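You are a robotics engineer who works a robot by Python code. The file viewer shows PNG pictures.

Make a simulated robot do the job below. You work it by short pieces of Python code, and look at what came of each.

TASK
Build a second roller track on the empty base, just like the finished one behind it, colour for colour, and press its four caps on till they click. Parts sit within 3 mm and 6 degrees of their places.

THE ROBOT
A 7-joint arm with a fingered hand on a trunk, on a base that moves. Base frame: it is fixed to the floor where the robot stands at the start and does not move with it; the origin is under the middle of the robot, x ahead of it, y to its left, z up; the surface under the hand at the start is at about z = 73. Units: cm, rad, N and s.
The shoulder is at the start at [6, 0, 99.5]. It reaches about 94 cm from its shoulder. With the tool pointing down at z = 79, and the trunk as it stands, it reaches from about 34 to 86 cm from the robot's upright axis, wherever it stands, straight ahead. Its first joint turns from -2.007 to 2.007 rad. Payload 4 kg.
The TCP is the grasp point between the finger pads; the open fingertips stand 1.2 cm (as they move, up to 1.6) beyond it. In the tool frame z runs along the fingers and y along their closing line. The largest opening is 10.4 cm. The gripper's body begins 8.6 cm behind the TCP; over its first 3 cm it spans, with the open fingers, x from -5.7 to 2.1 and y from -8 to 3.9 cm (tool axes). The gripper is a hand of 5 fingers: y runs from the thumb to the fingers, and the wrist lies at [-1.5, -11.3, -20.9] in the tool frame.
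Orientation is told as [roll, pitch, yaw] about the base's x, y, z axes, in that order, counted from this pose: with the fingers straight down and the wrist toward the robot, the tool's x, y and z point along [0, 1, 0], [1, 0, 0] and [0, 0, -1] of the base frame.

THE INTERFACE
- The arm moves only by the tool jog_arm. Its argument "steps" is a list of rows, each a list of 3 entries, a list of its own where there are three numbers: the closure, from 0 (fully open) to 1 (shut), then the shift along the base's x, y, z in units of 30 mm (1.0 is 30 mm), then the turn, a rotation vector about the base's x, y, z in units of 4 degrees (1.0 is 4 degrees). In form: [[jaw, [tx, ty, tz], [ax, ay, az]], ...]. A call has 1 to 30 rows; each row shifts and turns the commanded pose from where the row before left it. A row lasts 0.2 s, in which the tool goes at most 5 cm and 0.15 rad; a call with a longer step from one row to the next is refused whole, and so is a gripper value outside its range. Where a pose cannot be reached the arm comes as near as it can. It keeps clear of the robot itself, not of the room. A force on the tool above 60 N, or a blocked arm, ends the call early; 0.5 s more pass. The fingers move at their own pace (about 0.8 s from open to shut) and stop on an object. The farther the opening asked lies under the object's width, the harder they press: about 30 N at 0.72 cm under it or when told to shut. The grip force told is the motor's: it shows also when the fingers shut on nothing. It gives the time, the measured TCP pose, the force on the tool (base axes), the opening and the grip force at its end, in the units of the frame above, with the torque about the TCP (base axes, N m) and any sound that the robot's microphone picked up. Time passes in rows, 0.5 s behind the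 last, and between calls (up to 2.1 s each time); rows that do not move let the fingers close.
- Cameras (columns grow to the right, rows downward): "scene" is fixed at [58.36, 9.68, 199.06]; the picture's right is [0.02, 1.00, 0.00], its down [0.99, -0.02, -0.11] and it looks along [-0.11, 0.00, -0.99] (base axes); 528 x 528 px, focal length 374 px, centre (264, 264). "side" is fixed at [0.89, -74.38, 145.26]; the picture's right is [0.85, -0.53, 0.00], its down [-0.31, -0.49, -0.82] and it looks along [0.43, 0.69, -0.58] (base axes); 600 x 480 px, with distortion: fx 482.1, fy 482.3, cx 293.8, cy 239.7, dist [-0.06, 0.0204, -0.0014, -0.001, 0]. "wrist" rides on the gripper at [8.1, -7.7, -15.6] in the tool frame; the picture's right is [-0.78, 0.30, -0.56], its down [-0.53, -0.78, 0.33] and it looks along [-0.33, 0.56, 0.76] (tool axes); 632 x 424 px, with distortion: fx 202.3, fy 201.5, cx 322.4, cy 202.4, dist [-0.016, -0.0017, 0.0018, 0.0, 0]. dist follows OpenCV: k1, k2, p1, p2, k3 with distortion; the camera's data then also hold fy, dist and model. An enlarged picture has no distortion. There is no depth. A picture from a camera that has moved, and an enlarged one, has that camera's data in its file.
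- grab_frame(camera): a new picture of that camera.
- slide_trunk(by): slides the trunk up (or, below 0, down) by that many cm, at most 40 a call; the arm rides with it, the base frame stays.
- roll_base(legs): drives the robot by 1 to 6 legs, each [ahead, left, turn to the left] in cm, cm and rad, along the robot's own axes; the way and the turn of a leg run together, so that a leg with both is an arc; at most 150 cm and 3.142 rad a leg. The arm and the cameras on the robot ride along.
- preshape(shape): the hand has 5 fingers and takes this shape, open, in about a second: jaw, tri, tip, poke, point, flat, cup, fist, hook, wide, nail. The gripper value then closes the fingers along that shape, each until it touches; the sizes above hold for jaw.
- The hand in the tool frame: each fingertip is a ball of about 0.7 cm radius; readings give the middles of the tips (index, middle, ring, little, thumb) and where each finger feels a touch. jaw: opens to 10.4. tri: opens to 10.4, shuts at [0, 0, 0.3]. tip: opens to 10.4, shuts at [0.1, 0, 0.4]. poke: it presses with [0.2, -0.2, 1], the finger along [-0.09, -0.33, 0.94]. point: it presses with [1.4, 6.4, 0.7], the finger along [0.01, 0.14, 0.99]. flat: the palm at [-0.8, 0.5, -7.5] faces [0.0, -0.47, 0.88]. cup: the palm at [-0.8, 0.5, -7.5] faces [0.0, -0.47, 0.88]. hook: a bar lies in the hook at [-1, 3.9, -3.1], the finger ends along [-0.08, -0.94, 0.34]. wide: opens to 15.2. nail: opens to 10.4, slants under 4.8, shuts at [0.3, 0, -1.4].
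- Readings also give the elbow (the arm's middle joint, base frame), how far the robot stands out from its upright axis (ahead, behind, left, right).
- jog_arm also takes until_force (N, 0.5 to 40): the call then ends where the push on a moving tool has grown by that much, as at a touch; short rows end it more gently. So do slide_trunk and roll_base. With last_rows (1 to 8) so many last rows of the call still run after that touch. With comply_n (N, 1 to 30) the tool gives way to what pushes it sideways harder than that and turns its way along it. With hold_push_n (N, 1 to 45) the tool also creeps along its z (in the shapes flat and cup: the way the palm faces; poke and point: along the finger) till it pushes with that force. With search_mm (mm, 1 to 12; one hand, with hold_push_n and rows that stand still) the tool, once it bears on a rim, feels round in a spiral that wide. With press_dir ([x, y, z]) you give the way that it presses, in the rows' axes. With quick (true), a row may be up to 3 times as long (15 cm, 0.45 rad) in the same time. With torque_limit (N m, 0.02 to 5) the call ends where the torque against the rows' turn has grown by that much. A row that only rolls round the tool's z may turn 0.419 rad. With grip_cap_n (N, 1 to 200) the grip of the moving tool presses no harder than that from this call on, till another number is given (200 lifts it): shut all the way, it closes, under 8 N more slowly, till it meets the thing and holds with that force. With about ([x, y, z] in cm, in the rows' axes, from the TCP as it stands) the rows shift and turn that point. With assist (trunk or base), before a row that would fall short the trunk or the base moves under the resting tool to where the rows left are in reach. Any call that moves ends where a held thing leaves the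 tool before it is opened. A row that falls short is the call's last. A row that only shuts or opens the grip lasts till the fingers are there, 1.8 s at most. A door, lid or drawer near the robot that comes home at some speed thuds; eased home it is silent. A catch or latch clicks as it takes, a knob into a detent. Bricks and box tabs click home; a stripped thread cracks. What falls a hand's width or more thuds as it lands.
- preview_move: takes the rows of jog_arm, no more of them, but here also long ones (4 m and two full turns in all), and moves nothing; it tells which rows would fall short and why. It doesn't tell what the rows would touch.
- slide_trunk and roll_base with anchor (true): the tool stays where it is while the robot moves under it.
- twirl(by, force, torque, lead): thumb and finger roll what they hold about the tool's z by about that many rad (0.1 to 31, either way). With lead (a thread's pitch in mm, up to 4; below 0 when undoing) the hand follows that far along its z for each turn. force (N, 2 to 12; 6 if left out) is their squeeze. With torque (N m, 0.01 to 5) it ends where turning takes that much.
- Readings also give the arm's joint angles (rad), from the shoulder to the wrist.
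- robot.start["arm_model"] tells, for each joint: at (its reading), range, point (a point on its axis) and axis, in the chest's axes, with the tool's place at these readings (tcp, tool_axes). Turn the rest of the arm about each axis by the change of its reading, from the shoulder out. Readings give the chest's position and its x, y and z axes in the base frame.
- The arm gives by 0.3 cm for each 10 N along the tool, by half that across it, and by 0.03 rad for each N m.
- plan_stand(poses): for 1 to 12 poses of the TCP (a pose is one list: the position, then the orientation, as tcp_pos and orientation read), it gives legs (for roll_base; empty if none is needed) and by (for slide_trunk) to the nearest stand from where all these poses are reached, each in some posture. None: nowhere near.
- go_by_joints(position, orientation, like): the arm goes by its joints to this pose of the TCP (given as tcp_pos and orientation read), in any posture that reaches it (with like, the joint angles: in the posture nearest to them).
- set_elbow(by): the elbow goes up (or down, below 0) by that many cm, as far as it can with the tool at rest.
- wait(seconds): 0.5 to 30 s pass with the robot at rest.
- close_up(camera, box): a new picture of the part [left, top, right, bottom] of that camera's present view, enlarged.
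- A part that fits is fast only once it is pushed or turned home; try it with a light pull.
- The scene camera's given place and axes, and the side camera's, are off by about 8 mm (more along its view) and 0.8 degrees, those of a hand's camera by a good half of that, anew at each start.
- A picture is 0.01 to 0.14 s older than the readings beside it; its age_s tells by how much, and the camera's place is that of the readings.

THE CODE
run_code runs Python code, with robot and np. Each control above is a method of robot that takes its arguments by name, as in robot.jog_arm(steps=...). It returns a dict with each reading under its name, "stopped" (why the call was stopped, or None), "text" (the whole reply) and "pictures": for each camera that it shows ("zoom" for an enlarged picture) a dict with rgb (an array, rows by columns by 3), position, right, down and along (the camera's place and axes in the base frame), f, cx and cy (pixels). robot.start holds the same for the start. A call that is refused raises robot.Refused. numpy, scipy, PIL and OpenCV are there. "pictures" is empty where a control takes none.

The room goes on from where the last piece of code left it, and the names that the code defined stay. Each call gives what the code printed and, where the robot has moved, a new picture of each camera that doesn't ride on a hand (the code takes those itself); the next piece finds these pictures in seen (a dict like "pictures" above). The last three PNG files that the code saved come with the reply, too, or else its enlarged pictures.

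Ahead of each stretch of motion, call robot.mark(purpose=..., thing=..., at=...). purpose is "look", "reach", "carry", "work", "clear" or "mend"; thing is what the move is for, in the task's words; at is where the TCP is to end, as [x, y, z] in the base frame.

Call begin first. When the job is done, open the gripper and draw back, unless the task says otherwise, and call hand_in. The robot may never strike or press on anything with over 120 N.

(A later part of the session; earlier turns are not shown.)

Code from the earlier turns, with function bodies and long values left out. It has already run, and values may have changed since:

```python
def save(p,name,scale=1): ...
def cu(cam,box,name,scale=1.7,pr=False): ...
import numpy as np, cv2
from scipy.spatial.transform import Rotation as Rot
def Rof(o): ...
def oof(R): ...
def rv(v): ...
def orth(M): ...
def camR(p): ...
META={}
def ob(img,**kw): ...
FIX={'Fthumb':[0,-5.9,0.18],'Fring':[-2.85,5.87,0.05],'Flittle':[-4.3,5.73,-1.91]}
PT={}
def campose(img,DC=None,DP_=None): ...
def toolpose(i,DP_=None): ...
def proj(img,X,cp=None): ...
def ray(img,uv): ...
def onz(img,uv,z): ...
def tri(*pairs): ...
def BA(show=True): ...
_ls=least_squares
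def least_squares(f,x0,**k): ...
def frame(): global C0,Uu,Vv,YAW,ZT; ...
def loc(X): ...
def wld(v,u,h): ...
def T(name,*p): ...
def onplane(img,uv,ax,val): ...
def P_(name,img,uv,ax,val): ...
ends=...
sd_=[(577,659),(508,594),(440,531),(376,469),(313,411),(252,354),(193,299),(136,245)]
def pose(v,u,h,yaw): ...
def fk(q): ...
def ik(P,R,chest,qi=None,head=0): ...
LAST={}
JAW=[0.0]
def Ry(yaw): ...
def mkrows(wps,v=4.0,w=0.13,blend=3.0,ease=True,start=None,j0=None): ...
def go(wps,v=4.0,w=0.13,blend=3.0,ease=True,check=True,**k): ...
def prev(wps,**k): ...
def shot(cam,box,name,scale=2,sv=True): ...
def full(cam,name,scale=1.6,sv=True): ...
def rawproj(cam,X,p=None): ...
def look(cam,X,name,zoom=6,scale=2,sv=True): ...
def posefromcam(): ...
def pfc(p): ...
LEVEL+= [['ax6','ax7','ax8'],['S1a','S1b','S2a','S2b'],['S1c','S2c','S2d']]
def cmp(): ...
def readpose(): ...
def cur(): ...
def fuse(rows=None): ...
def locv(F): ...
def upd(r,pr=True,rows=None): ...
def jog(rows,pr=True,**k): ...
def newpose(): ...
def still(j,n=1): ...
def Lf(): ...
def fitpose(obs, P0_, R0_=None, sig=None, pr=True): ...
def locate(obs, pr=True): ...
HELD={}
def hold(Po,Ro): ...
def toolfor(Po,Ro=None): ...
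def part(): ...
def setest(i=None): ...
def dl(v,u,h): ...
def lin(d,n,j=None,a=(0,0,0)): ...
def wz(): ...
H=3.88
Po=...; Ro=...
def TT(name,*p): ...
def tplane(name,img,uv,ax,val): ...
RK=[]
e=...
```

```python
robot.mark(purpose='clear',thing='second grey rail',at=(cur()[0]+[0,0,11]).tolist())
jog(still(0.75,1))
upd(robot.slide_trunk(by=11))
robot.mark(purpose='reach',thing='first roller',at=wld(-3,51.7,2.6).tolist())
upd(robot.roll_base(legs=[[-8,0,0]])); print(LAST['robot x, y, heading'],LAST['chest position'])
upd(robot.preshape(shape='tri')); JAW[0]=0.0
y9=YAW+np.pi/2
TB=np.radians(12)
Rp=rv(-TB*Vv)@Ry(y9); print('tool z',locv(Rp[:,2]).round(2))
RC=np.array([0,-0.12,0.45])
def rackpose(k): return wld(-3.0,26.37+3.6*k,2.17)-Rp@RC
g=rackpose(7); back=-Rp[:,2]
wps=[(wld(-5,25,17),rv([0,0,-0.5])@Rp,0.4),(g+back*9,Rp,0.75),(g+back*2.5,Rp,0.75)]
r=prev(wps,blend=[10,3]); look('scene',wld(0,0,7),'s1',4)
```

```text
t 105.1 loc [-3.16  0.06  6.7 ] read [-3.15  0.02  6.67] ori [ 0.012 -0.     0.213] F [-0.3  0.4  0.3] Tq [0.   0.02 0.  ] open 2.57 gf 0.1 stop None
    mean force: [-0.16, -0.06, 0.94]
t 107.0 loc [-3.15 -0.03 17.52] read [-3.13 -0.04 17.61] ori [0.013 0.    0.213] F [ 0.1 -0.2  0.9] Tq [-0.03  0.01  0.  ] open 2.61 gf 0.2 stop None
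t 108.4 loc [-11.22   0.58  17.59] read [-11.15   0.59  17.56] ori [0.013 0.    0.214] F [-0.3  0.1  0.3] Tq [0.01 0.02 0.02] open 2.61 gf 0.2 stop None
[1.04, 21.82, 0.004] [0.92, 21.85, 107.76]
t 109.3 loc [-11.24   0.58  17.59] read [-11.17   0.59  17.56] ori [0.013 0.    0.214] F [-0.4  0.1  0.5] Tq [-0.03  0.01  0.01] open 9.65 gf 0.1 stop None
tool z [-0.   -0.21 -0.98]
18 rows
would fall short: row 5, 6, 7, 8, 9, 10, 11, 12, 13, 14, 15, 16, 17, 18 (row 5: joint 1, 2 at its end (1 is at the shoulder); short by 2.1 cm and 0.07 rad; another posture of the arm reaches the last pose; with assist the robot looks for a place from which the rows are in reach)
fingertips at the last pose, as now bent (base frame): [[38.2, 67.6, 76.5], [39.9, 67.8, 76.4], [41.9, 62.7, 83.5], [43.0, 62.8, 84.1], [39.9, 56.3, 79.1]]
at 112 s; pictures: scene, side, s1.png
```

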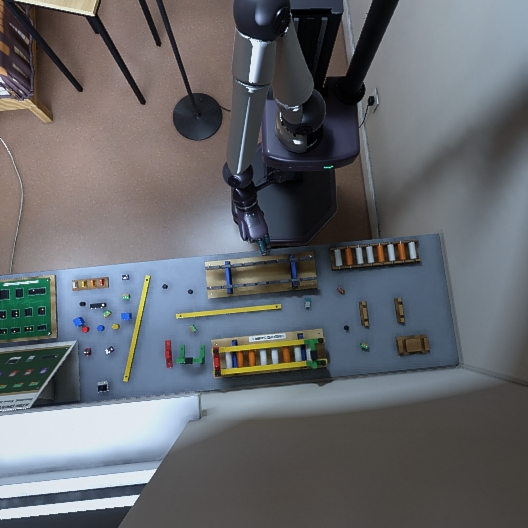

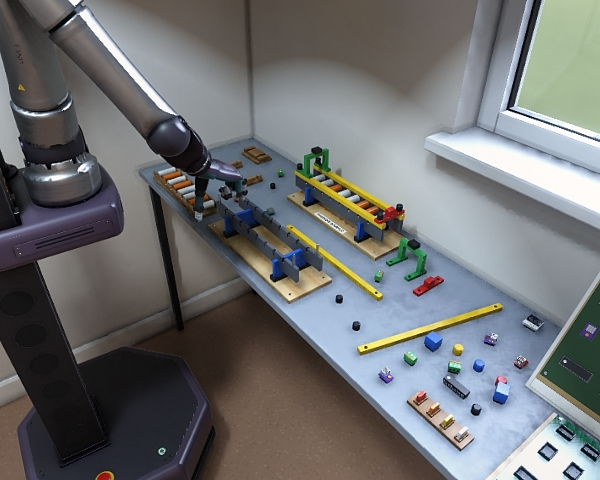

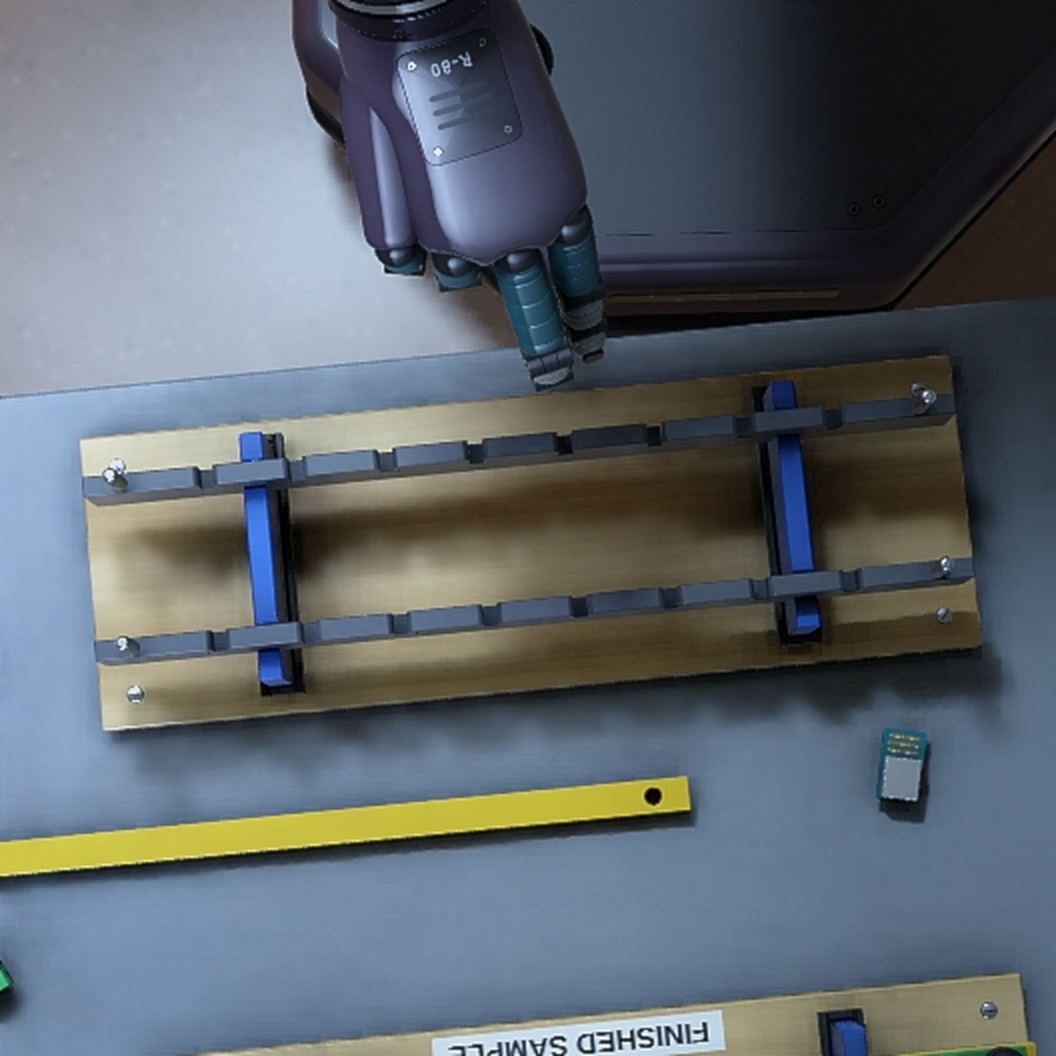

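```python
print(LAST['joint angles'])
def pv(wps,**k):
    rows=mkrows(wps,**k); r=robot.preview_move(steps=rows[:30]); print(len(rows),r['text'].split('\n')[0][:230]); return 'every row is in reach' in r['text']
P,R=cur()
for via in [(0,8,18),(3,12,19),(6,15,20),(-3,5,22)]:
    for f in [0.1,0.4]:
        Rv=rv(f*Rot.from_matrix(Rp@R.T).as_rotvec())@R
        print(via,f,end=' '); pv([(wld(*via),Rv,0.3),(g+back*10,Rp,0.75),(g+back*2.5,Rp,0.75)],blend=[10,3])
ch=np.array(LAST['chest position']); qn=np.array(LAST['joint angles'])
Pj=g+back*13
for qi in [np.array([-0.5,0.8,0.3,1.7,-0.3,0.6,-0.8]),np.array([0.0,1.0,0.8,1.7,0.3,0.6,-1.2])]:
    q,e,pts=ik(Pj,Rp,ch,qi); print(q.round(2),e,pts[3].round(0))
    for s in np.linspace(0,1,9):
        p,r_,pp=fk(qn+(q-qn)*s); print('   ',loc(p+ch).round(0),'elbow',(pp[3]+ch).round(0),'z axis',locv(r_[:,2]).round(1))
```

```text
[-1.574, -0.312, -2.285, 2.416, 1.063, 0.374, -2.03]
(0, 8, 18) 0.1 19 would fall short: row 3, 4, 5, 6, 7, 8, 9, 10, 11, 12, 13, 14, 15, 16, 17, 18, 19 (row 3: joint 1, 2 at its end (1 is at the shoulder); short by 1.4 cm and 0.017 rad; another posture of the arm reaches the last pose; with assist t
(0, 8, 18) 0.4 20 would fall short: row 3, 4, 5, 6, 7, 8, 9, 10, 11, 12, 13, 14, 15, 16, 17, 18, 19, 20 (row 3: joint 1, 2 at its end (1 is at the shoulder); short by 1.1 cm and 0.035 rad; another posture of the arm reaches the last pose; with assi
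(3, 12, 19) 0.1 19 would fall short: row 4, 5, 6, 7, 8, 9, 10, 11, 12, 13, 14, 15, 16, 17, 18, 19 (row 4: joint 1, 2 at its end (1 is at the shoulder); short by 3.6 cm and 0.035 rad; another posture of the arm reaches the last pose; with assist the 
(3, 12, 19) 0.4 19 would fall short: row 3, 4, 5, 6, 7, 8, 9, 10, 11, 12, 13, 14, 15, 16, 17, 18, 19 (row 3: joint 1, 2 at its end (1 is at the shoulder); short by 1.1 cm and 0.035 rad; another posture of the arm reaches the last pose; with assist t
(6, 15, 20) 0.1 20 would fall short: row 4, 5, 6, 7, 8, 9, 10, 11, 12, 13, 14, 15, 16, 17, 18, 19, 20 (row 4: joint 1, 2 at its end (1 is at the shoulder); short by 2.0 cm and 0.017 rad; another posture of the arm reaches the last pose; with assist 
(6, 15, 20) 0.4 20 would fall short: row 4, 5, 6, 7, 8, 9, 10, 11, 12, 13, 14, 15, 16, 17, 18, 19, 20 (row 4: joint 1, 2 at its end (1 is at the shoulder); short by 3.9 cm and 0.087 rad; another posture of the arm reaches the last pose; with assist 
(-3, 5, 22) 0.1 19 would fall short: row 6, 7, 8, 9, 10, 11, 12, 13, 14, 15, 16, 17, 18, 19 (row 6: joint 1, 2 at its end (1 is at the shoulder); short by 3.0 cm and 0.07 rad; another posture of the arm reaches the last pose; with assist the robot l
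(-3, 5, 22) 0.4 21 would fall short: row 6, 7, 8, 9, 10, 11, 12, 13, 14, 15, 16, 17, 18, 19, 20, 21 (row 6: joint 1, 2 at its end (1 is at the shoulder); short by 3.6 cm and 0.122 rad; another posture of the arm reaches the last pose; with assist th
[-0.51  0.77  0.44  1.56  0.05  0.57 -0.9 ] 7.947992405261229e-05 [ 28.  34. 133.]
    [-11.   0.  18.] elbow [  7.  11. 141.] z axis [-0.  0. -1.]
    [-5.  1. 24.] elbow [  6.  16. 142.] z axis [ 0.1 -0.2 -1. ]
    [ 0.  5. 29.] elbow [  6.  20. 143.] z axis [ 0.2 -0.3 -0.9]
    [ 4. 12. 31.] elbow [  8.  25. 143.] z axis [ 0.2 -0.4 -0.9]
    [ 7. 20. 29.] elbow [ 11.  29. 142.] z axis [ 0.2 -0.4 -0.9]
    [ 7. 28. 25.] elbow [ 15.  32. 140.] z axis [ 0.2 -0.4 -0.9]
    [ 5. 37. 20.] elbow [ 19.  33. 138.] z axis [ 0.2 -0.4 -0.9]
    [ 1. 46. 16.] elbow [ 24.  34. 136.] z axis [ 0.1 -0.3 -0.9]
    [-3. 54. 15.] elbow [ 28.  34. 133.] z axis [ 0.  -0.2 -1. ]
[-0.54  0.76  0.38  1.56  0.12  0.57 -0.95] 0.00011444581239472143 [ 27.  34. 133.]
    [-11.   0.  18.] elbow [  7.  11. 141.] z axis [-0.  0. -1.]
    [-5.  1. 24.] elbow [  6.  16. 142.] z axis [ 0.1 -0.1 -1. ]
    [ 0.  5. 29.] elbow [  6.  20. 143.] z axis [ 0.2 -0.3 -0.9]
    [ 4. 11. 31.] elbow [  8.  25. 143.] z axis [ 0.2 -0.4 -0.9]
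    [ 7. 20. 30.] elbow [ 11.  28. 142.] z axis [ 0.3 -0.4 -0.9]
    [ 7. 28. 26.] elbow [ 14.  32. 141.] z axis [ 0.2 -0.4 -0.9]
    [ 5. 37. 21.] elbow [ 18.  34. 139.] z axis [ 0.2 -0.4 -0.9]
    [ 2. 46. 17.] elbow [ 23.  34. 136.] z axis [ 0.1 -0.3 -0.9]
    [-3. 54. 15.] elbow [ 27.  34. 133.] z axis [-0.  -0.2 -1. ]
at 117 s; pictures: scene, side
```

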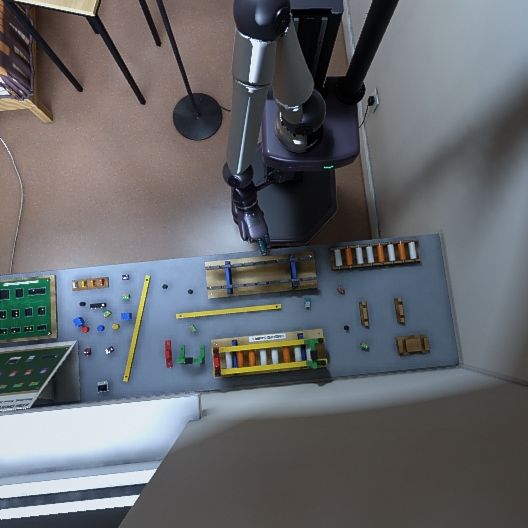

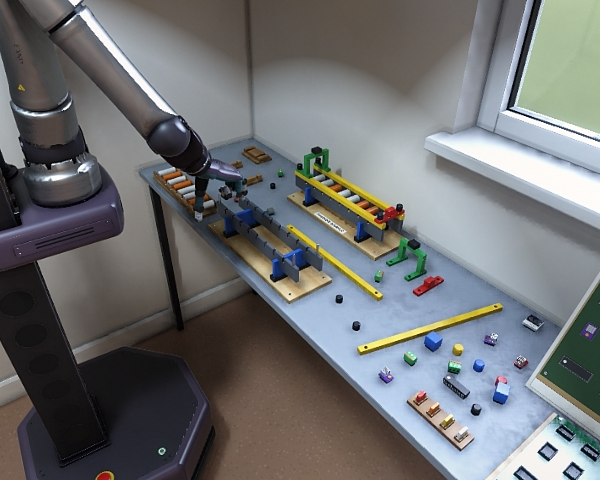

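```python
Pj=wld(-3,46,15); q,e,pts=ik(Pj,Rp,ch,np.array([-0.3,0.8,0.4,1.6,0.0,0.6,-0.9])); print(q.round(2),e)
upd(robot.go_by_joints(position=Pj.tolist(),orientation=oof(Rp).tolist(),like=q.tolist())); print(LAST['joint angles'])
wps=[(g+back*8,Rp,0.75),(g+back*2.6,Rp,0.75)]
assert pv(wps,blend=[3],v=3)
go(wps,blend=[3],v=3); print(LAST['fingertips'])
look('wrist',wld(-3,50.5,3),'t1',3.3); look('side',wld(-3,50,4),'t2')
```

```text
[-0.32  0.67  0.45  1.76  0.17  0.52 -1.14] 0.00010185067013015751
t 124.7 loc [-2.99 45.99 15.  ] read [-3.   45.96 14.99] ori [0.002 0.207 1.569] F [ 0.4 -0.   0.4] Tq [-0.01  0.02 -0.03] open 9.64 gf 0.0 stop None
[-0.312, 0.66, 0.447, 1.778, 0.199, 0.515, -1.162]
8 every row is in reach
t 128.1 loc [-2.98 52.42  5.01] read [-3.02 52.43  4.97] ori [-0.004  0.212  1.569] F [-0.  -0.1  0.2] Tq [0.   0.01 0.02] open 2.72 gf 0.0 stop None
[[0.77, 2.04, 0.44], [-0.81, 2.07, 0.47], [-2.51, -0.68, -5.55], [-3.69, -0.76, -6.17], [-0.07, -1.93, 0.23]]
at 128 s; pictures: scene, side, t1.png, t2.png
```

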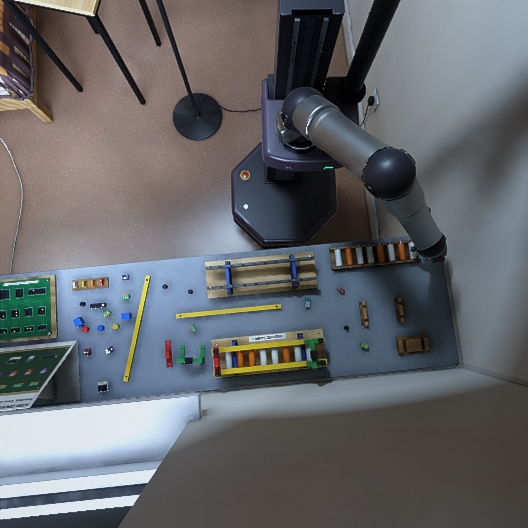

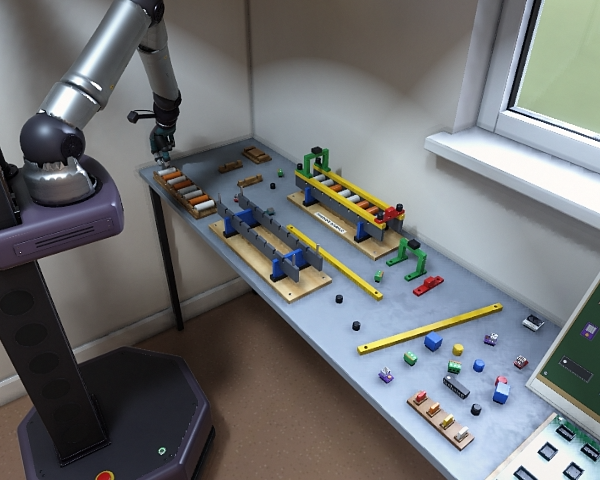

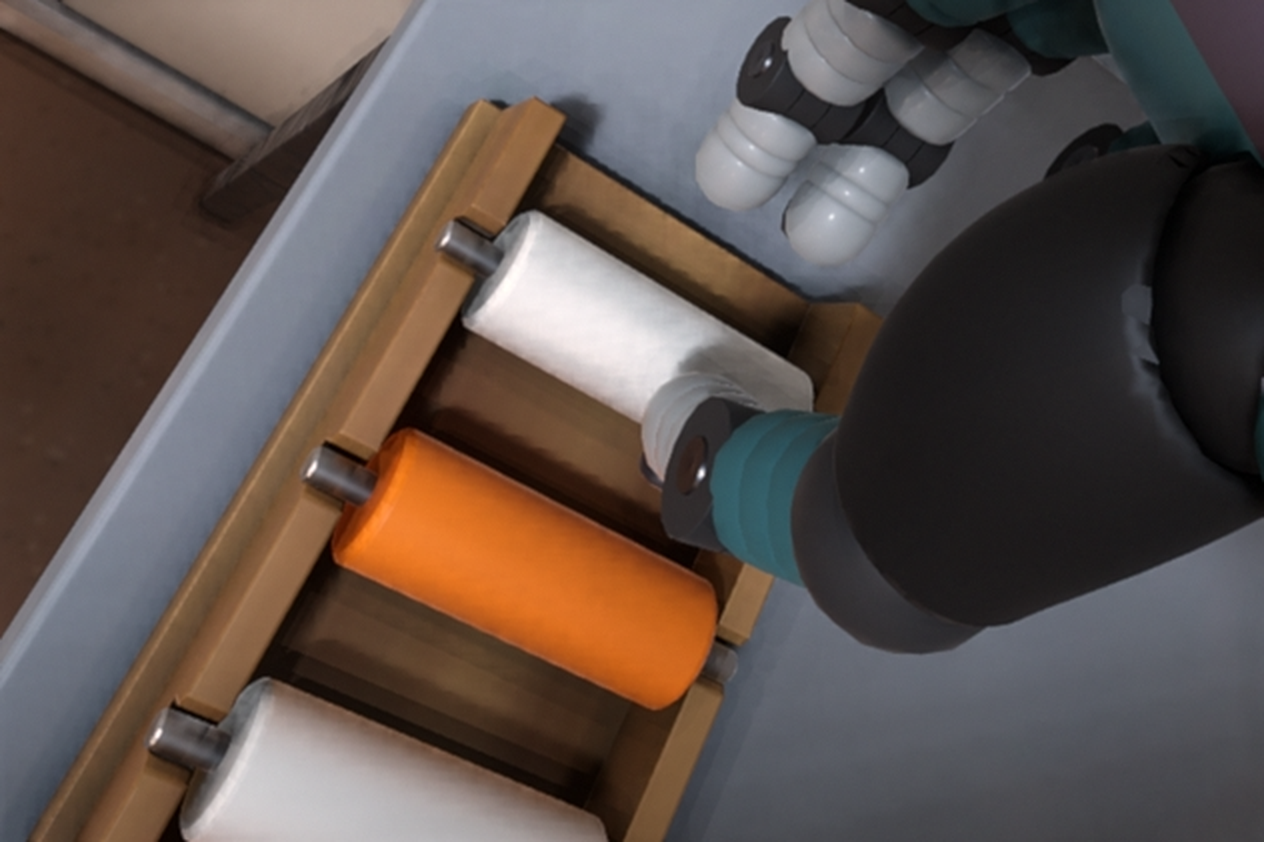

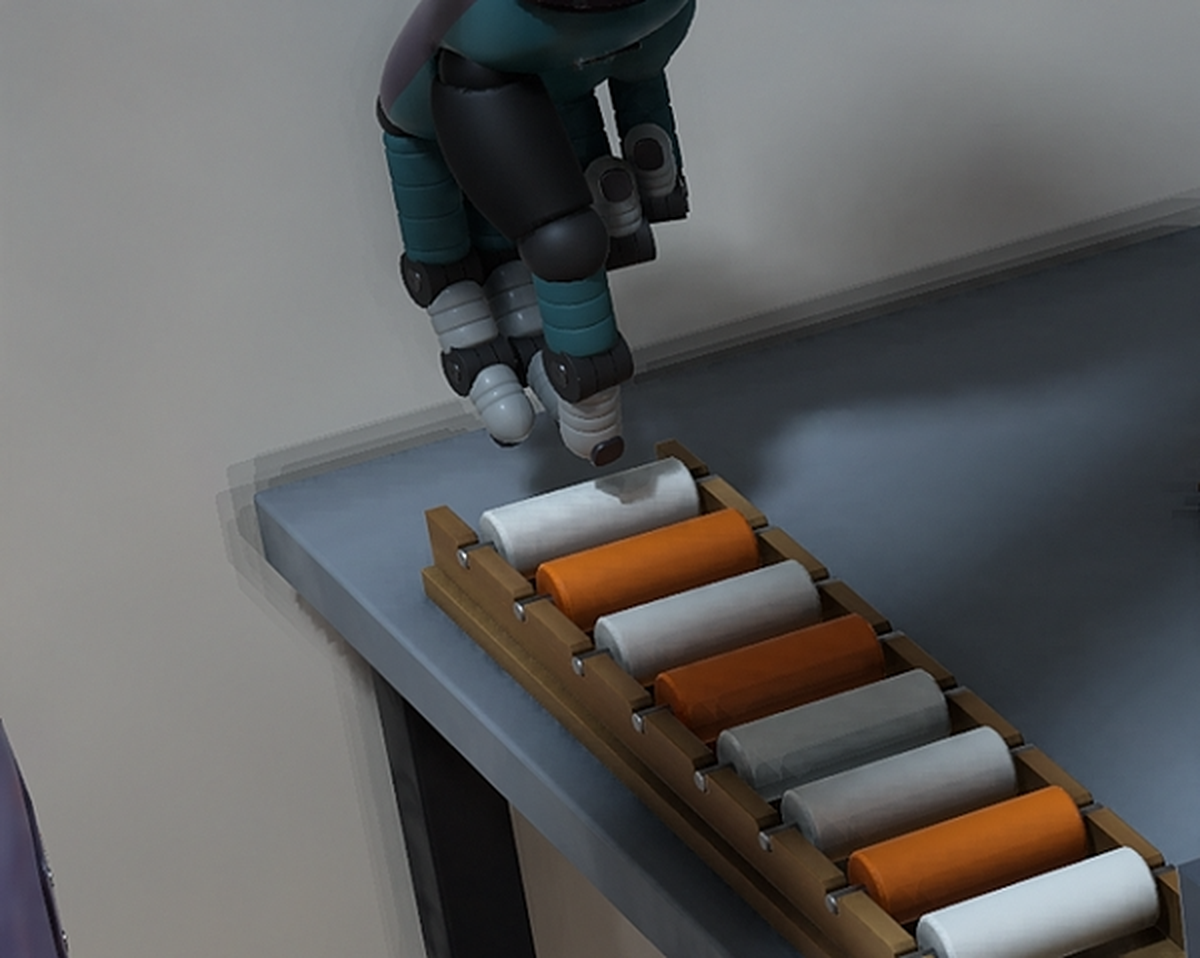

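```python
FIX.update(Fi4=[0.77,2.04,0.44],Ft4=[-0.07,-1.93,0.23],Fm4=[-0.81,2.07,0.47])
ob('t1',an8=(447,237,3),an7=(313,467,3),an6=(160,731,3),ax7=(731,665,4),Fi4=(740,166,4),Fm4=(829,220,4))
ob('t2',an8=(463,558,2),an7=(519,611,2),an6=(578,665,2),Fi4=(509,415,4),Ft4=(589,433,4))
ob('c8',an8=(948,300,2),an7=(822,312,2),an6=(696,324,2))
LEVEL[7]+=['an6','an7','an8']; print(LEVEL[7])
sd=BA(False); frame(); setest()
for n in ['an6','an7','an8','ax6','ax7','ax8']: print(n,loc(PT[n]).round(2))
```

```text
['ax6', 'ax7', 'ax8', 'an6', 'an7', 'an8']
rms 0.48031568156039167
  out g4 Ft2 [ 9.2 12.3]
scene [ 0.4361 -0.3407 -0.1832  0.0111  0.0063  0.0048]
side [ 0.151  -0.1752 -0.9719 -0.0017  0.0069  0.0004]
wrist [ 0.3248  0.4113  0.2462 -0.004   0.0012 -0.0046]
hand [-2.99 52.47  4.97] vs est [-0.    0.06 -0.05] [ 0.001  -0.0005 -0.0023]
an6 [-6.66 44.38  2.07]
an7 [-6.66 47.97  2.07]
an8 [-6.66 51.59  2.06]
ax6 [ 0.67 44.38  2.06]
ax7 [ 0.65 47.99  2.06]
ax8 [ 0.68 51.56  2.07]
at 128 s; pictures: none, as the robot has not moved
```

```python
y9=YAW+np.pi/2; Rp=rv(-TB*Vv)@Ry(y9); back=-Rp[:,2]
RC=np.array([0,-0.1,0.42])
def rackpose(k): return wld(-3.0,26.38+3.6*k,2.1)-Rp@RC
g=rackpose(7)
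go([(g+back*1.6,Rp),(g,Rp)],v=0.5,blend=0.3,ease=False,until_force=4)
look('wrist',wld(-3,51,3),'t3',3.3)
assert LAST['stopped'] is None
jog(still(1.0,1),grip_cap_n=6); print(LAST['fingertips'])
look('wrist',wld(-3,51,3),'t4',3.3); look('side',wld(-3,50,4),'t5')
```

```text
t 129.8 loc [-3.   51.72  2.54] read [-3.11 51.68  2.68] ori [0.002 0.211 1.575] F [-0.   0.7 -0.8] Tq [ 0.01 -0.01  0.  ] open 2.72 gf 0.1 stop None
t 131.1 loc [-3.01 51.7   2.57] read [-3.15 51.69  2.7 ] ori [0.003 0.212 1.576] F [-0.3  1.7 -0.5] Tq [0.03 0.01 0.01] open 1.74 gf 6.2 stop None
    mean force: [0.1, 0.58, 0.05] | touch: [[0.89, 1.0, 0.44], [-0.8, 0.93, 0.58], -, -, [-0.02, -0.96, 0.34]]
[[0.85, 1.48, 0.35], [-0.81, 1.44, 0.38], [-2.5, -0.71, -5.86], [-3.68, -0.79, -6.52], [-0.03, -1.57, 0.19]]
at 131 s; pictures: scene, side, t3.png, t4.png, t5.png
```

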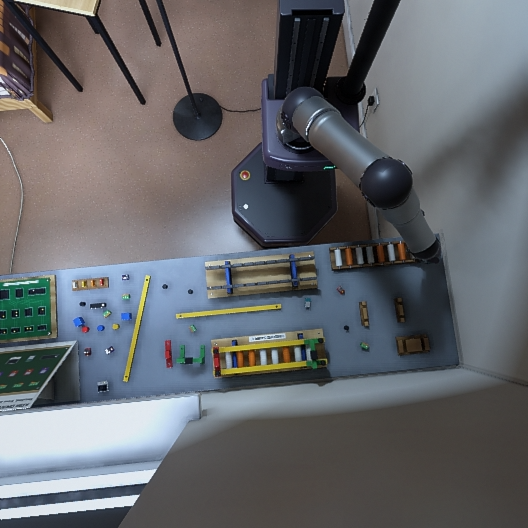

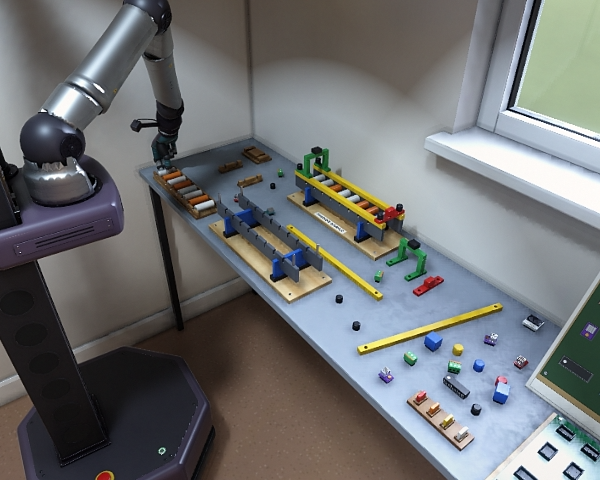

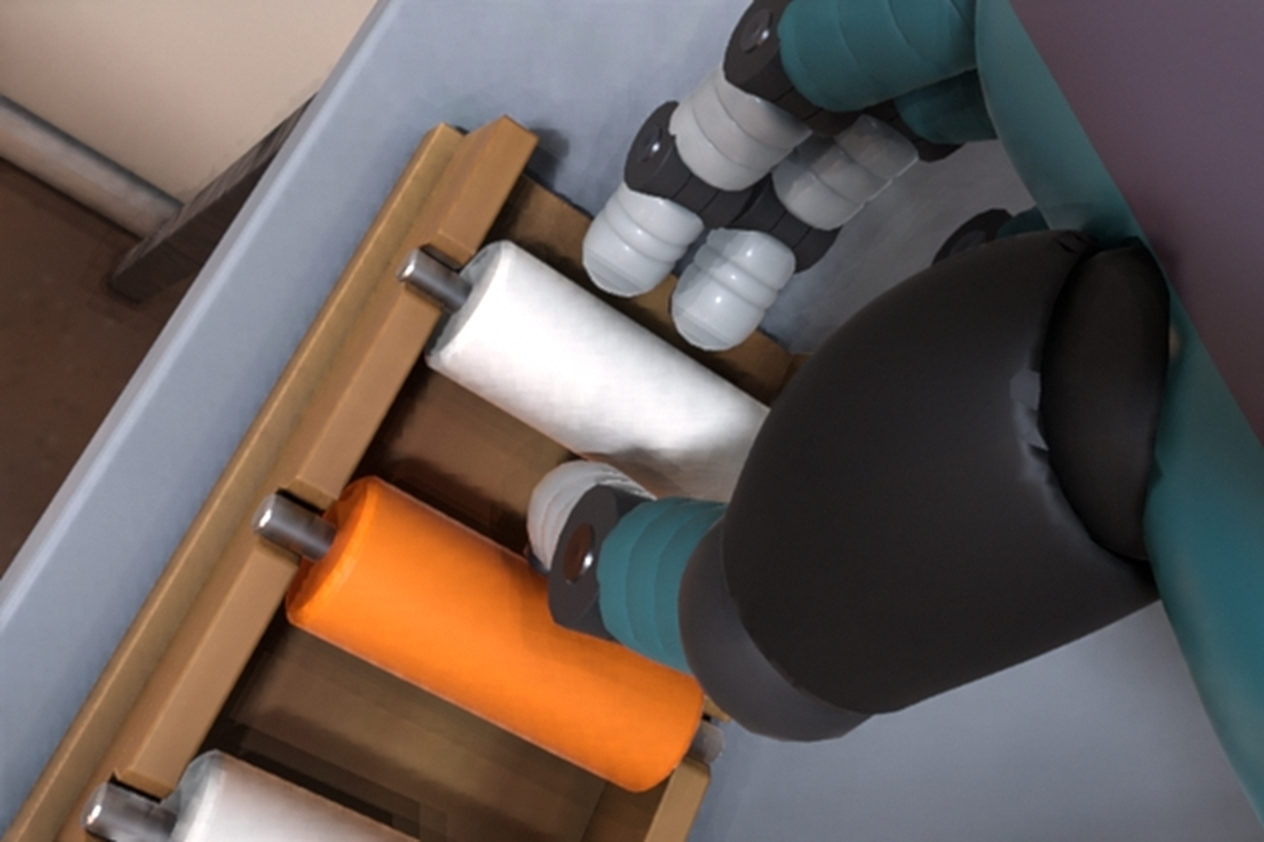

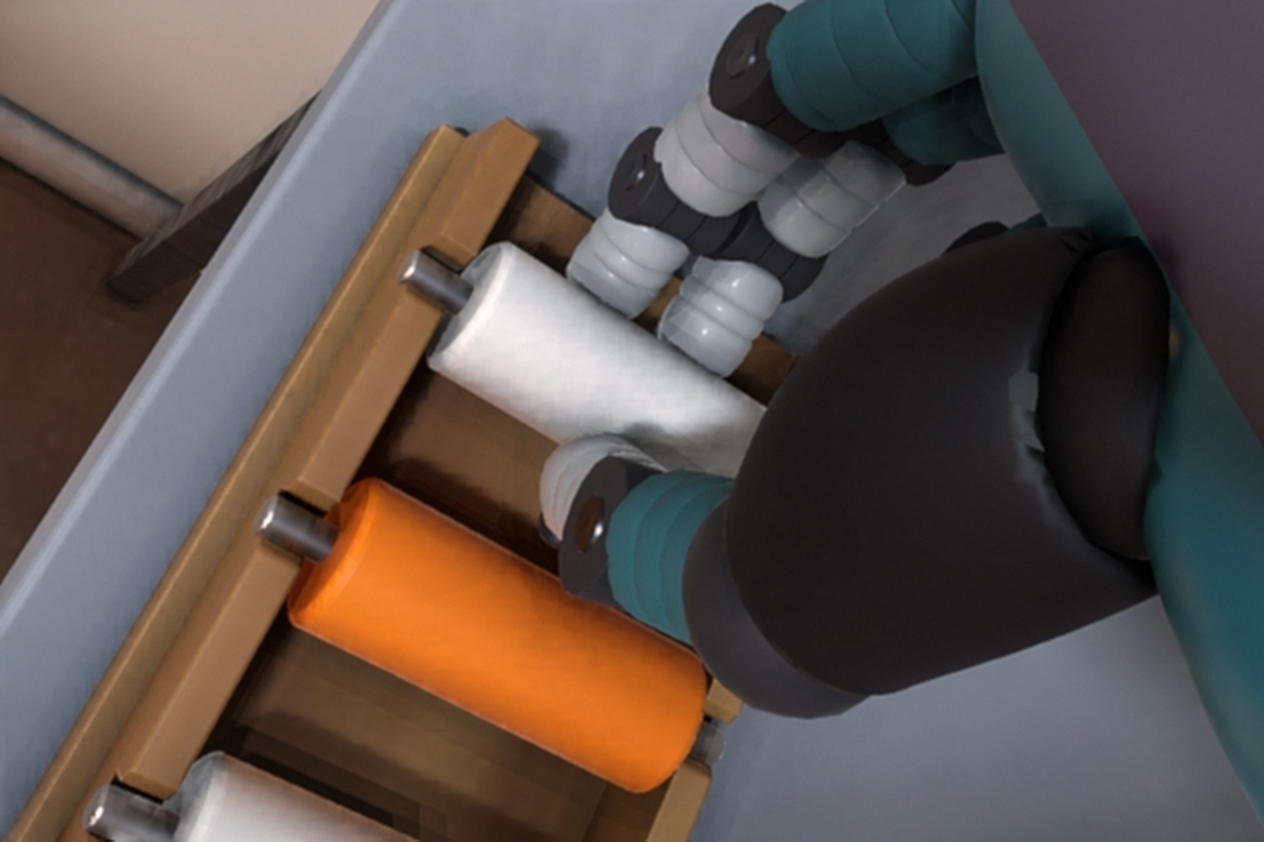

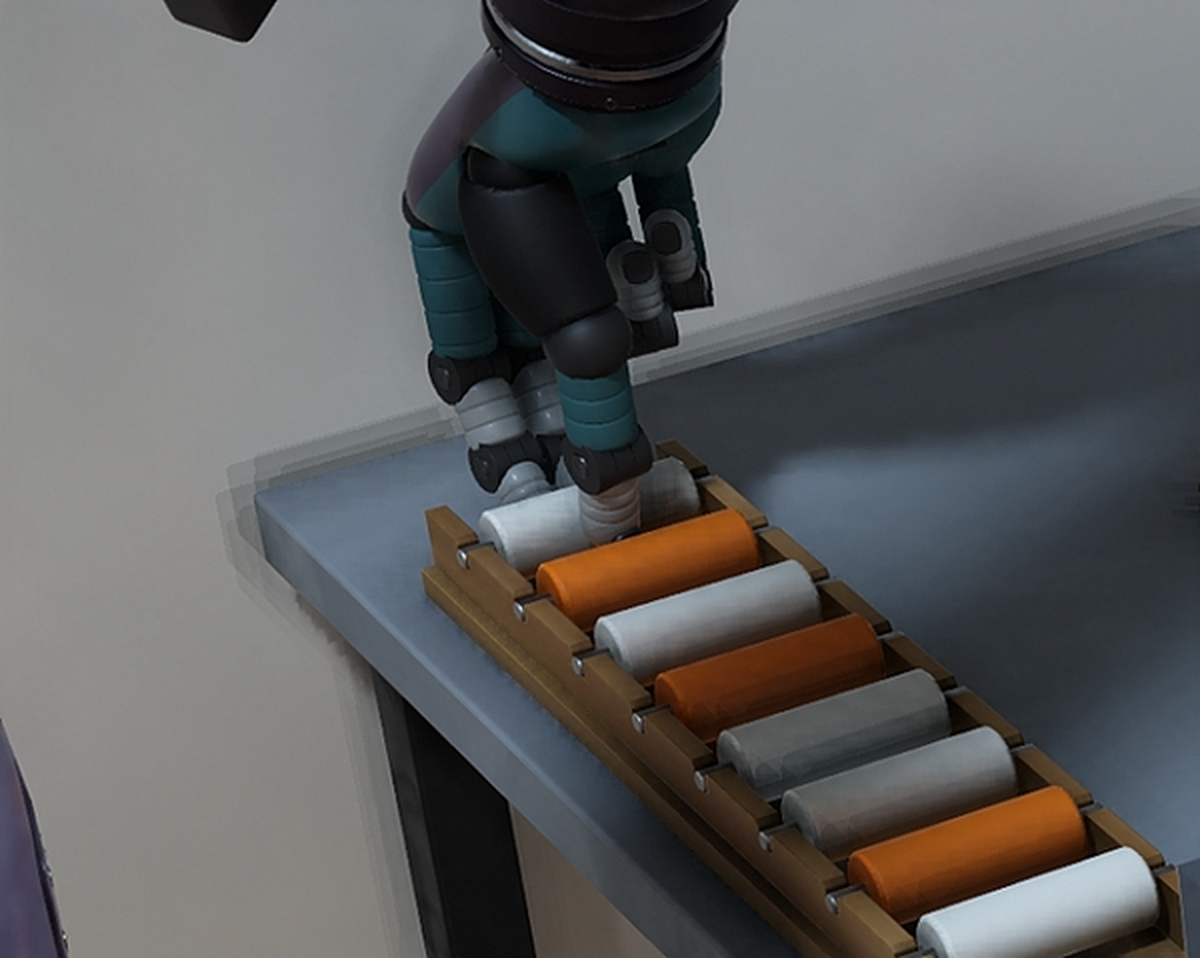

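```python
locate([('t4','an8',(409,268)),('t4','an7',(267,517)),('t4','an6',(96,810))])
def SLOT(i): return -0.05-12.6+3.6*(i-1)
VC=0.07
def carry_roller(k,i,tilt=0.0,hh=9.0):
    P,R=cur(); hold(wld(-3.0,26.38+3.6*k,2.1),rv(-TB*Vv)@Lf())
    Pt,Rt=toolfor(wld(VC,SLOT(i),hh),rv(-np.radians(tilt)*Vv)@Lf())
    robot.mark(purpose='carry',thing=('white' if k in (0,2,3,5,7) else 'orange')+' roller',at=(Pt-[0,0,1.4]).tolist())
    l=loc(P); ut=loc(Pt)[1]
    u2=min(l[1]-2,27)
    wps=[(P+[0,0,4.5],R),(wld(-1.5,u2,15.0),rv(0.5*Rot.from_matrix(Rt@R.T).as_rotvec())@R),(Pt+dl(0,0.3,5.2),Rt),(Pt,Rt)]
    kw=dict(v=3.8,blend=[2.5,6,3.0])
    assert pv(wps,**kw); go(wps,**kw); print(LAST['fingertips'],LAST['joint angles'])
def look_slot(i,n):
    look('wrist',wld(-1,SLOT(i),8.5),n+'w',3.3); look('side',wld(0,SLOT(i),8.5),n+'s',8)
carry_roller(7,4); look_slot(4,'u1'); look('scene',wld(0,-2,10),'u1c')
```

```text
hand [-3.02 51.79  2.54] moved [-0.02  0.09 -0.03] [ 0.0001 -0.     -0.    ] res [ 0.  0. -2. -0.  1. -0.]
in tool [-0.02 -0.11  0.47]
19 every row is in reach
    (off the commanded pose by [-0.03 -0.4   0.18] [ 0.001 -0.    -0.   ] )
t 135.9 loc [-0.01 -2.14  9.65] read [ 0.01 -2.22  9.65] ori [0.001 0.001 1.576] F [ 0.6  1.1 -0.9] Tq [ 0.02 -0.03  0.01] open 1.68 gf 6.1 stop None
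    touch: [[0.86, 0.95, 0.45], [-0.86, 0.77, 0.51], -, -, [-0.04, -1.11, 0.3]]
[[0.91, 1.46, 0.36], [-0.92, 1.45, 0.42], [-2.49, -0.49, -6.57], [-3.66, -0.45, -7.14], [-0.01, -1.51, 0.43]] [0.967, 0.965, 0.607, 1.597, 0.047, 1.056, -2.171]
at 136 s; pictures: scene, side, u1w.png, u1s.png, u1c.png
```

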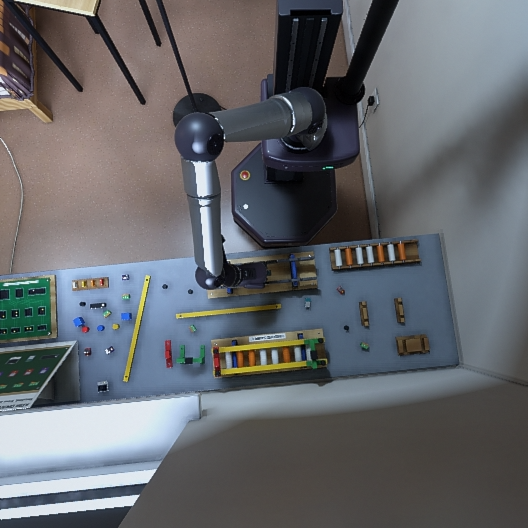

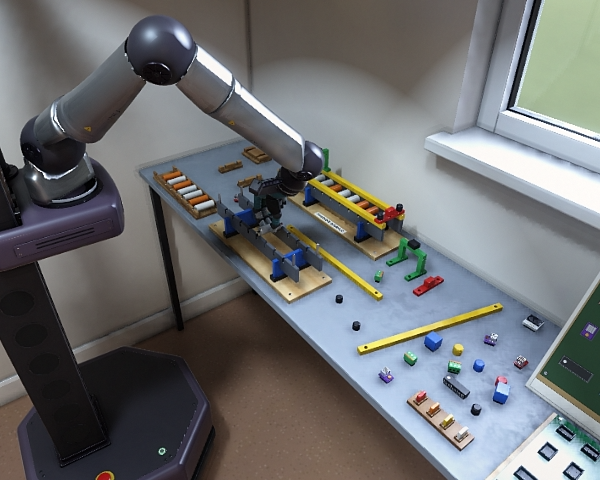

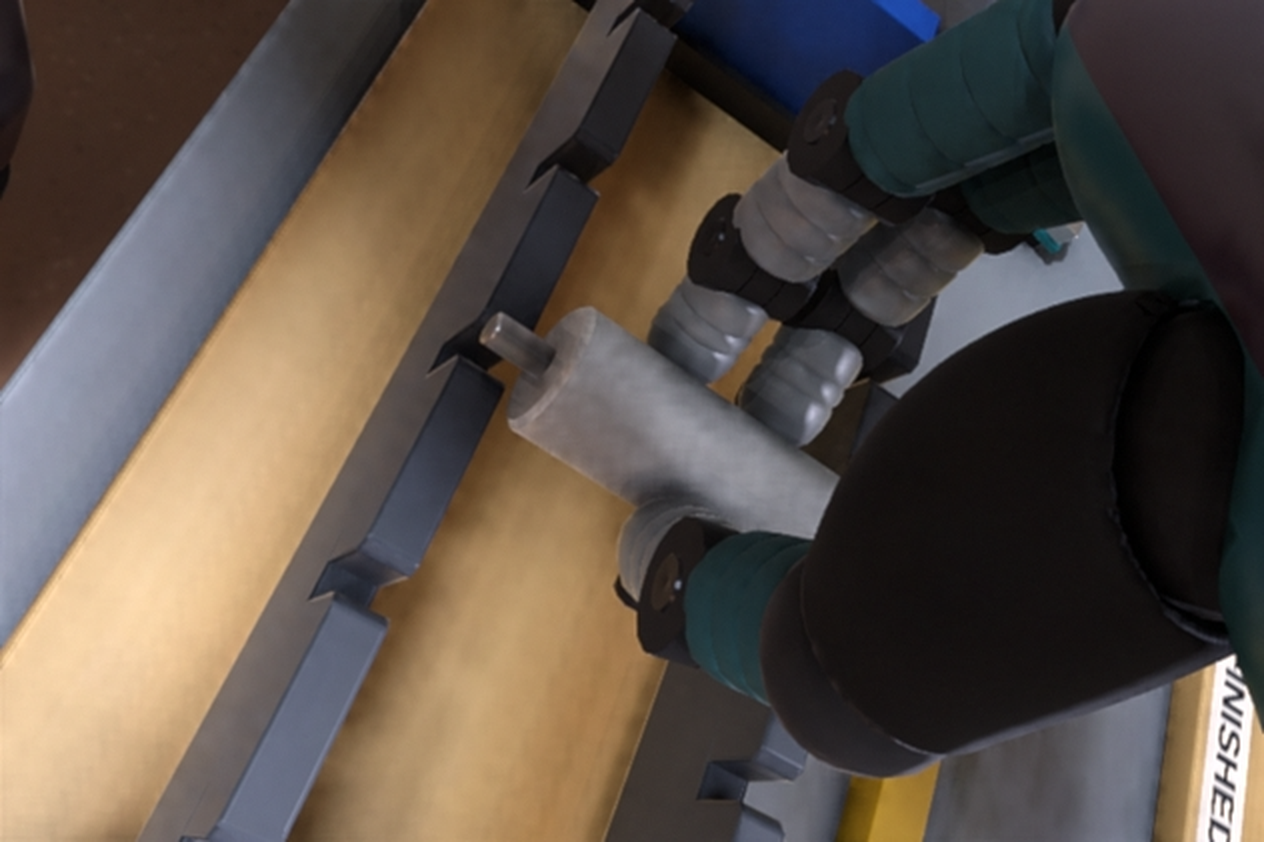

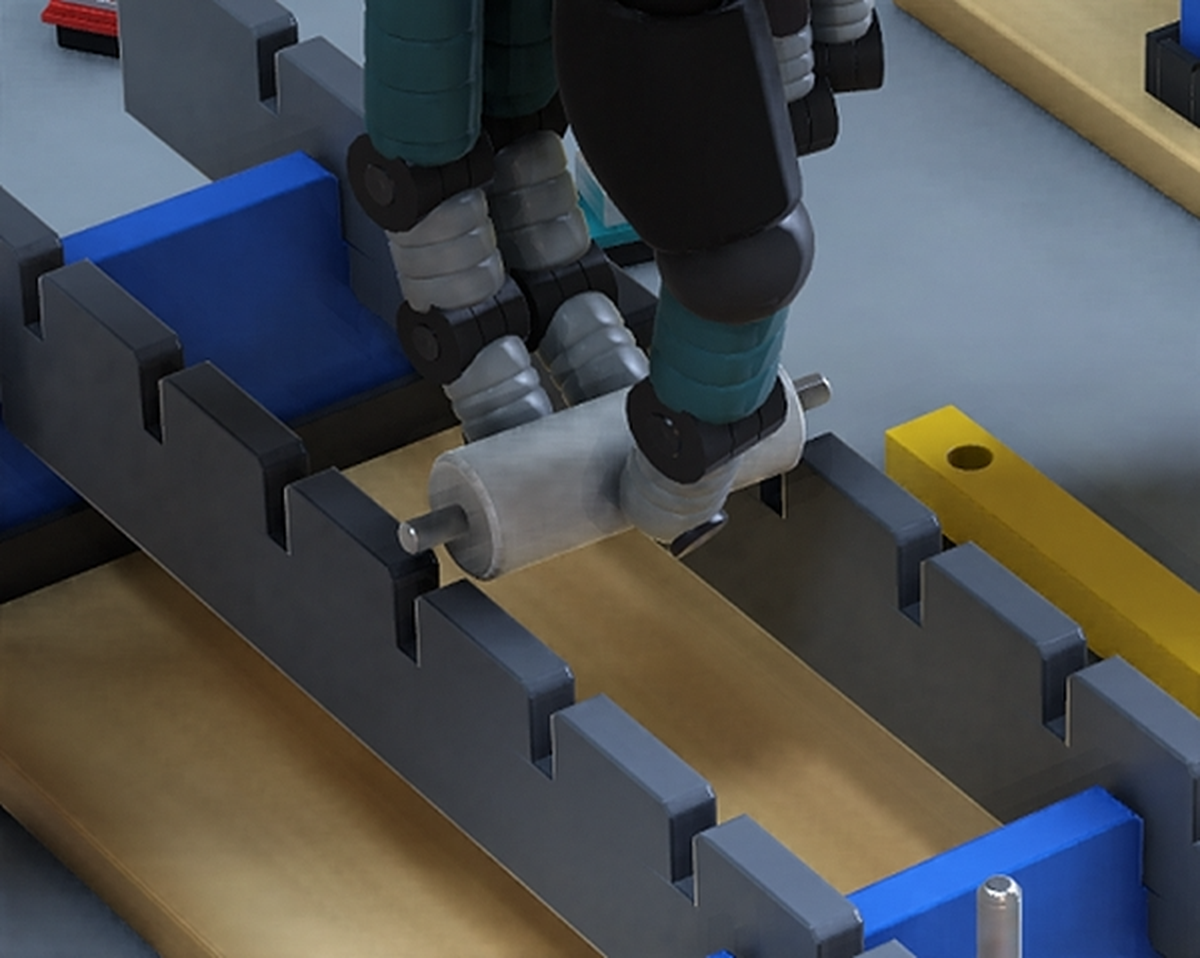

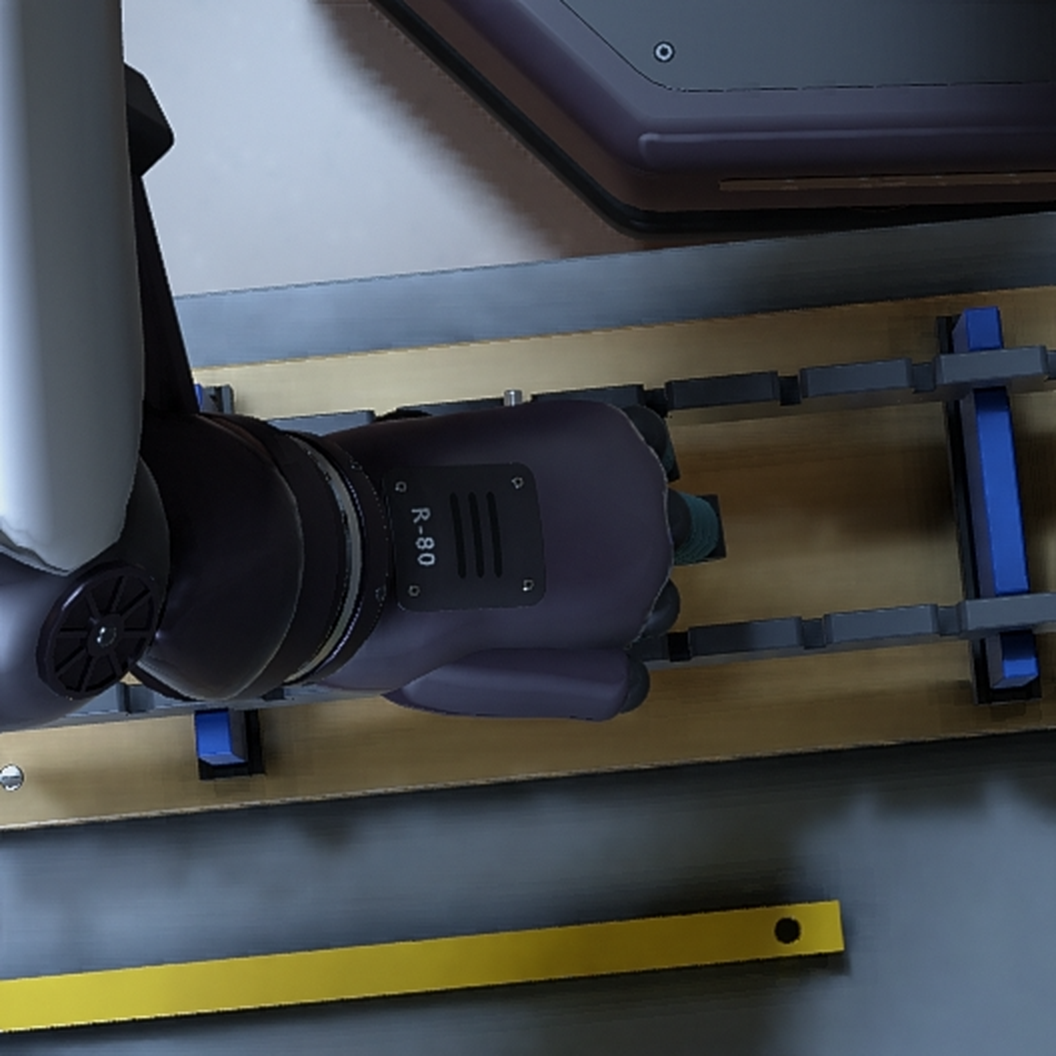

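```python
def SC(i,side,far=False): return wld(2.99 if far else -3.64,SLOT(i)+0.3*side,6.85)
def fitroller(ends_,sil,P0_,pr=True):
    # ends_: (img,sign,uv); sil: (img,uv) on the outline of the barrel
    def mk(x):
        d=rv([0,0,x[3]])@rv(x[4]*Uu)@Vv; return P0_+x[:3],d
    def f(x):
        c,d=mk(x); r=[(proj(i,c+s*3.68*d)-np.array(uv))/3 for i,s,uv in ends_]
        for i,uv in sil:
            t,e=ray(i,uv); n=np.cross(e,d); n/=np.linalg.norm(n); r.append([(abs((c-t)@n)-1.0)/0.035])
        return np.concatenate(r+[x/np.array([1,1,1,.1,.1])])
    s=_ls(f,np.zeros(5),loss='soft_l1',f_scale=2); c,d=mk(s.x); sdv=np.sqrt(np.diag(np.linalg.inv(s.jac.T@s.jac)))
    if pr: print('roller',loc(c).round(2),'yaw,pitch',np.degrees(s.x[3:]).round(1),'sd',sdv[:3].round(2),np.degrees(sdv[3:]).round(1),'res',s.fun[:-5].round(1))
    return c,rv([0,0,s.x[3]])@rv(s.x[4]*Uu)@Lf()
locate([('u1c','T1',(413,591)),('u1c','T2',(400,486)),('u1c','T3',(528,585)),('u1c','T4',(517,482)),('u1w',SC(4,-1),(427,377)),('u1w',SC(3,-1),(309,599)),('u1w',SC(3,1),(329,563)),('u1w',SC(5,-1),(526,188)),('u1w',SC(3,-1,1),(698,799)),('u1w',SC(3,1,1),(707,764))])
Po,Ro=fitroller([('u1w',-1,(491,329)),('u1s',-1,(407,538)),('u1c',-1,(513,391)),('u1s',1,(823,387))],[('u1w',(620,325)),('u1w',(830,470)),('u1w',(530,441)),('u1w',(625,500)),('u1s',(520,428)),('u1s',(560,553)),('u1s',(770,479))],wld(0,-2.2,9.1))
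hold(Po,Ro)
for uv in [(399,648),(417,664),(532,763),(552,779),(270,537),(288,553)]: P_('slot','u1s',uv,0,-3.64)
```

```text
hand [ 0.   -1.98  9.6 ] moved [ 0.01  0.16 -0.05] [-0.0002  0.0008  0.0006] res [ 0. -1.  0. -0. -0. -1.  0. -1. -0. -1. -2.  2. -0. -3. -2.  4.  0.  1.  4. -4.]
roller [ 0.11 -2.01  8.81] yaw,pitch [-1.1  1.3] sd [0.03 0.04 0.04] [0.6 0.7] res [ 0.4  0.  -0.1  0.   0.8  0.5 -0.6  0.3  0.9  0.5  0.1 -0.2 -1.1 -0.6  0.7]
in tool [-0.11 -0.03  0.78]
slot [-3.64 -1.68  6.8 ]
slot [-3.64 -2.17  6.79]
slot [-3.64 -5.24  6.79]
slot [-3.64 -5.76  6.81]
slot [-3.64  1.92  6.79]
slot [-3.64  1.41  6.78]
at 136 s; pictures: none, as the robot has not moved
```

```python
def SLOT(i): return -0.07-12.6+3.6*(i-1)
def lower_roller(i,h=7.2,force=3):
    Pa,Ra=toolfor(wld(VC,SLOT(i),8.6)); P,R=cur()
    # keep the hand's lean about the axle
    e=Rot.from_matrix(Ra@R.T).as_rotvec(); e-=Vv*(e@Vv); Ra=rv(e)@R; Pa=wld(VC,SLOT(i),8.6)-Ra@HELD['t']
    Pb=Pa+[0,0,h-8.6]
    rows=mkrows([(Pa,Ra)],v=0.25,w=0.02,ease=False)+mkrows([(Pb,Ra)],v=0.3,ease=False,start=(Pa,Ra))
    jog(rows,until_force=force); print(len(rows),'roller at',loc(part()[0]).round(2))
lower_roller(4); look_slot(4,'u2')
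```

```text
t 137.8 loc [-0.05 -1.81  7.97] read [-0.1  -1.69  8.05] ori [-0.018  0.001  1.595] F [-1.1  0.3 -0.8] Tq [0.   0.02 0.03] open 1.71 gf 5.9 stop None
    touch: [[0.73, 0.85, 0.56], [-0.73, 0.82, 0.53], -, -, [0.07, -1.08, 0.34]]
7 roller at [ 0.07 -1.84  7.19]
at 138 s; pictures: scene, side, u2w.png, u2s.png
```

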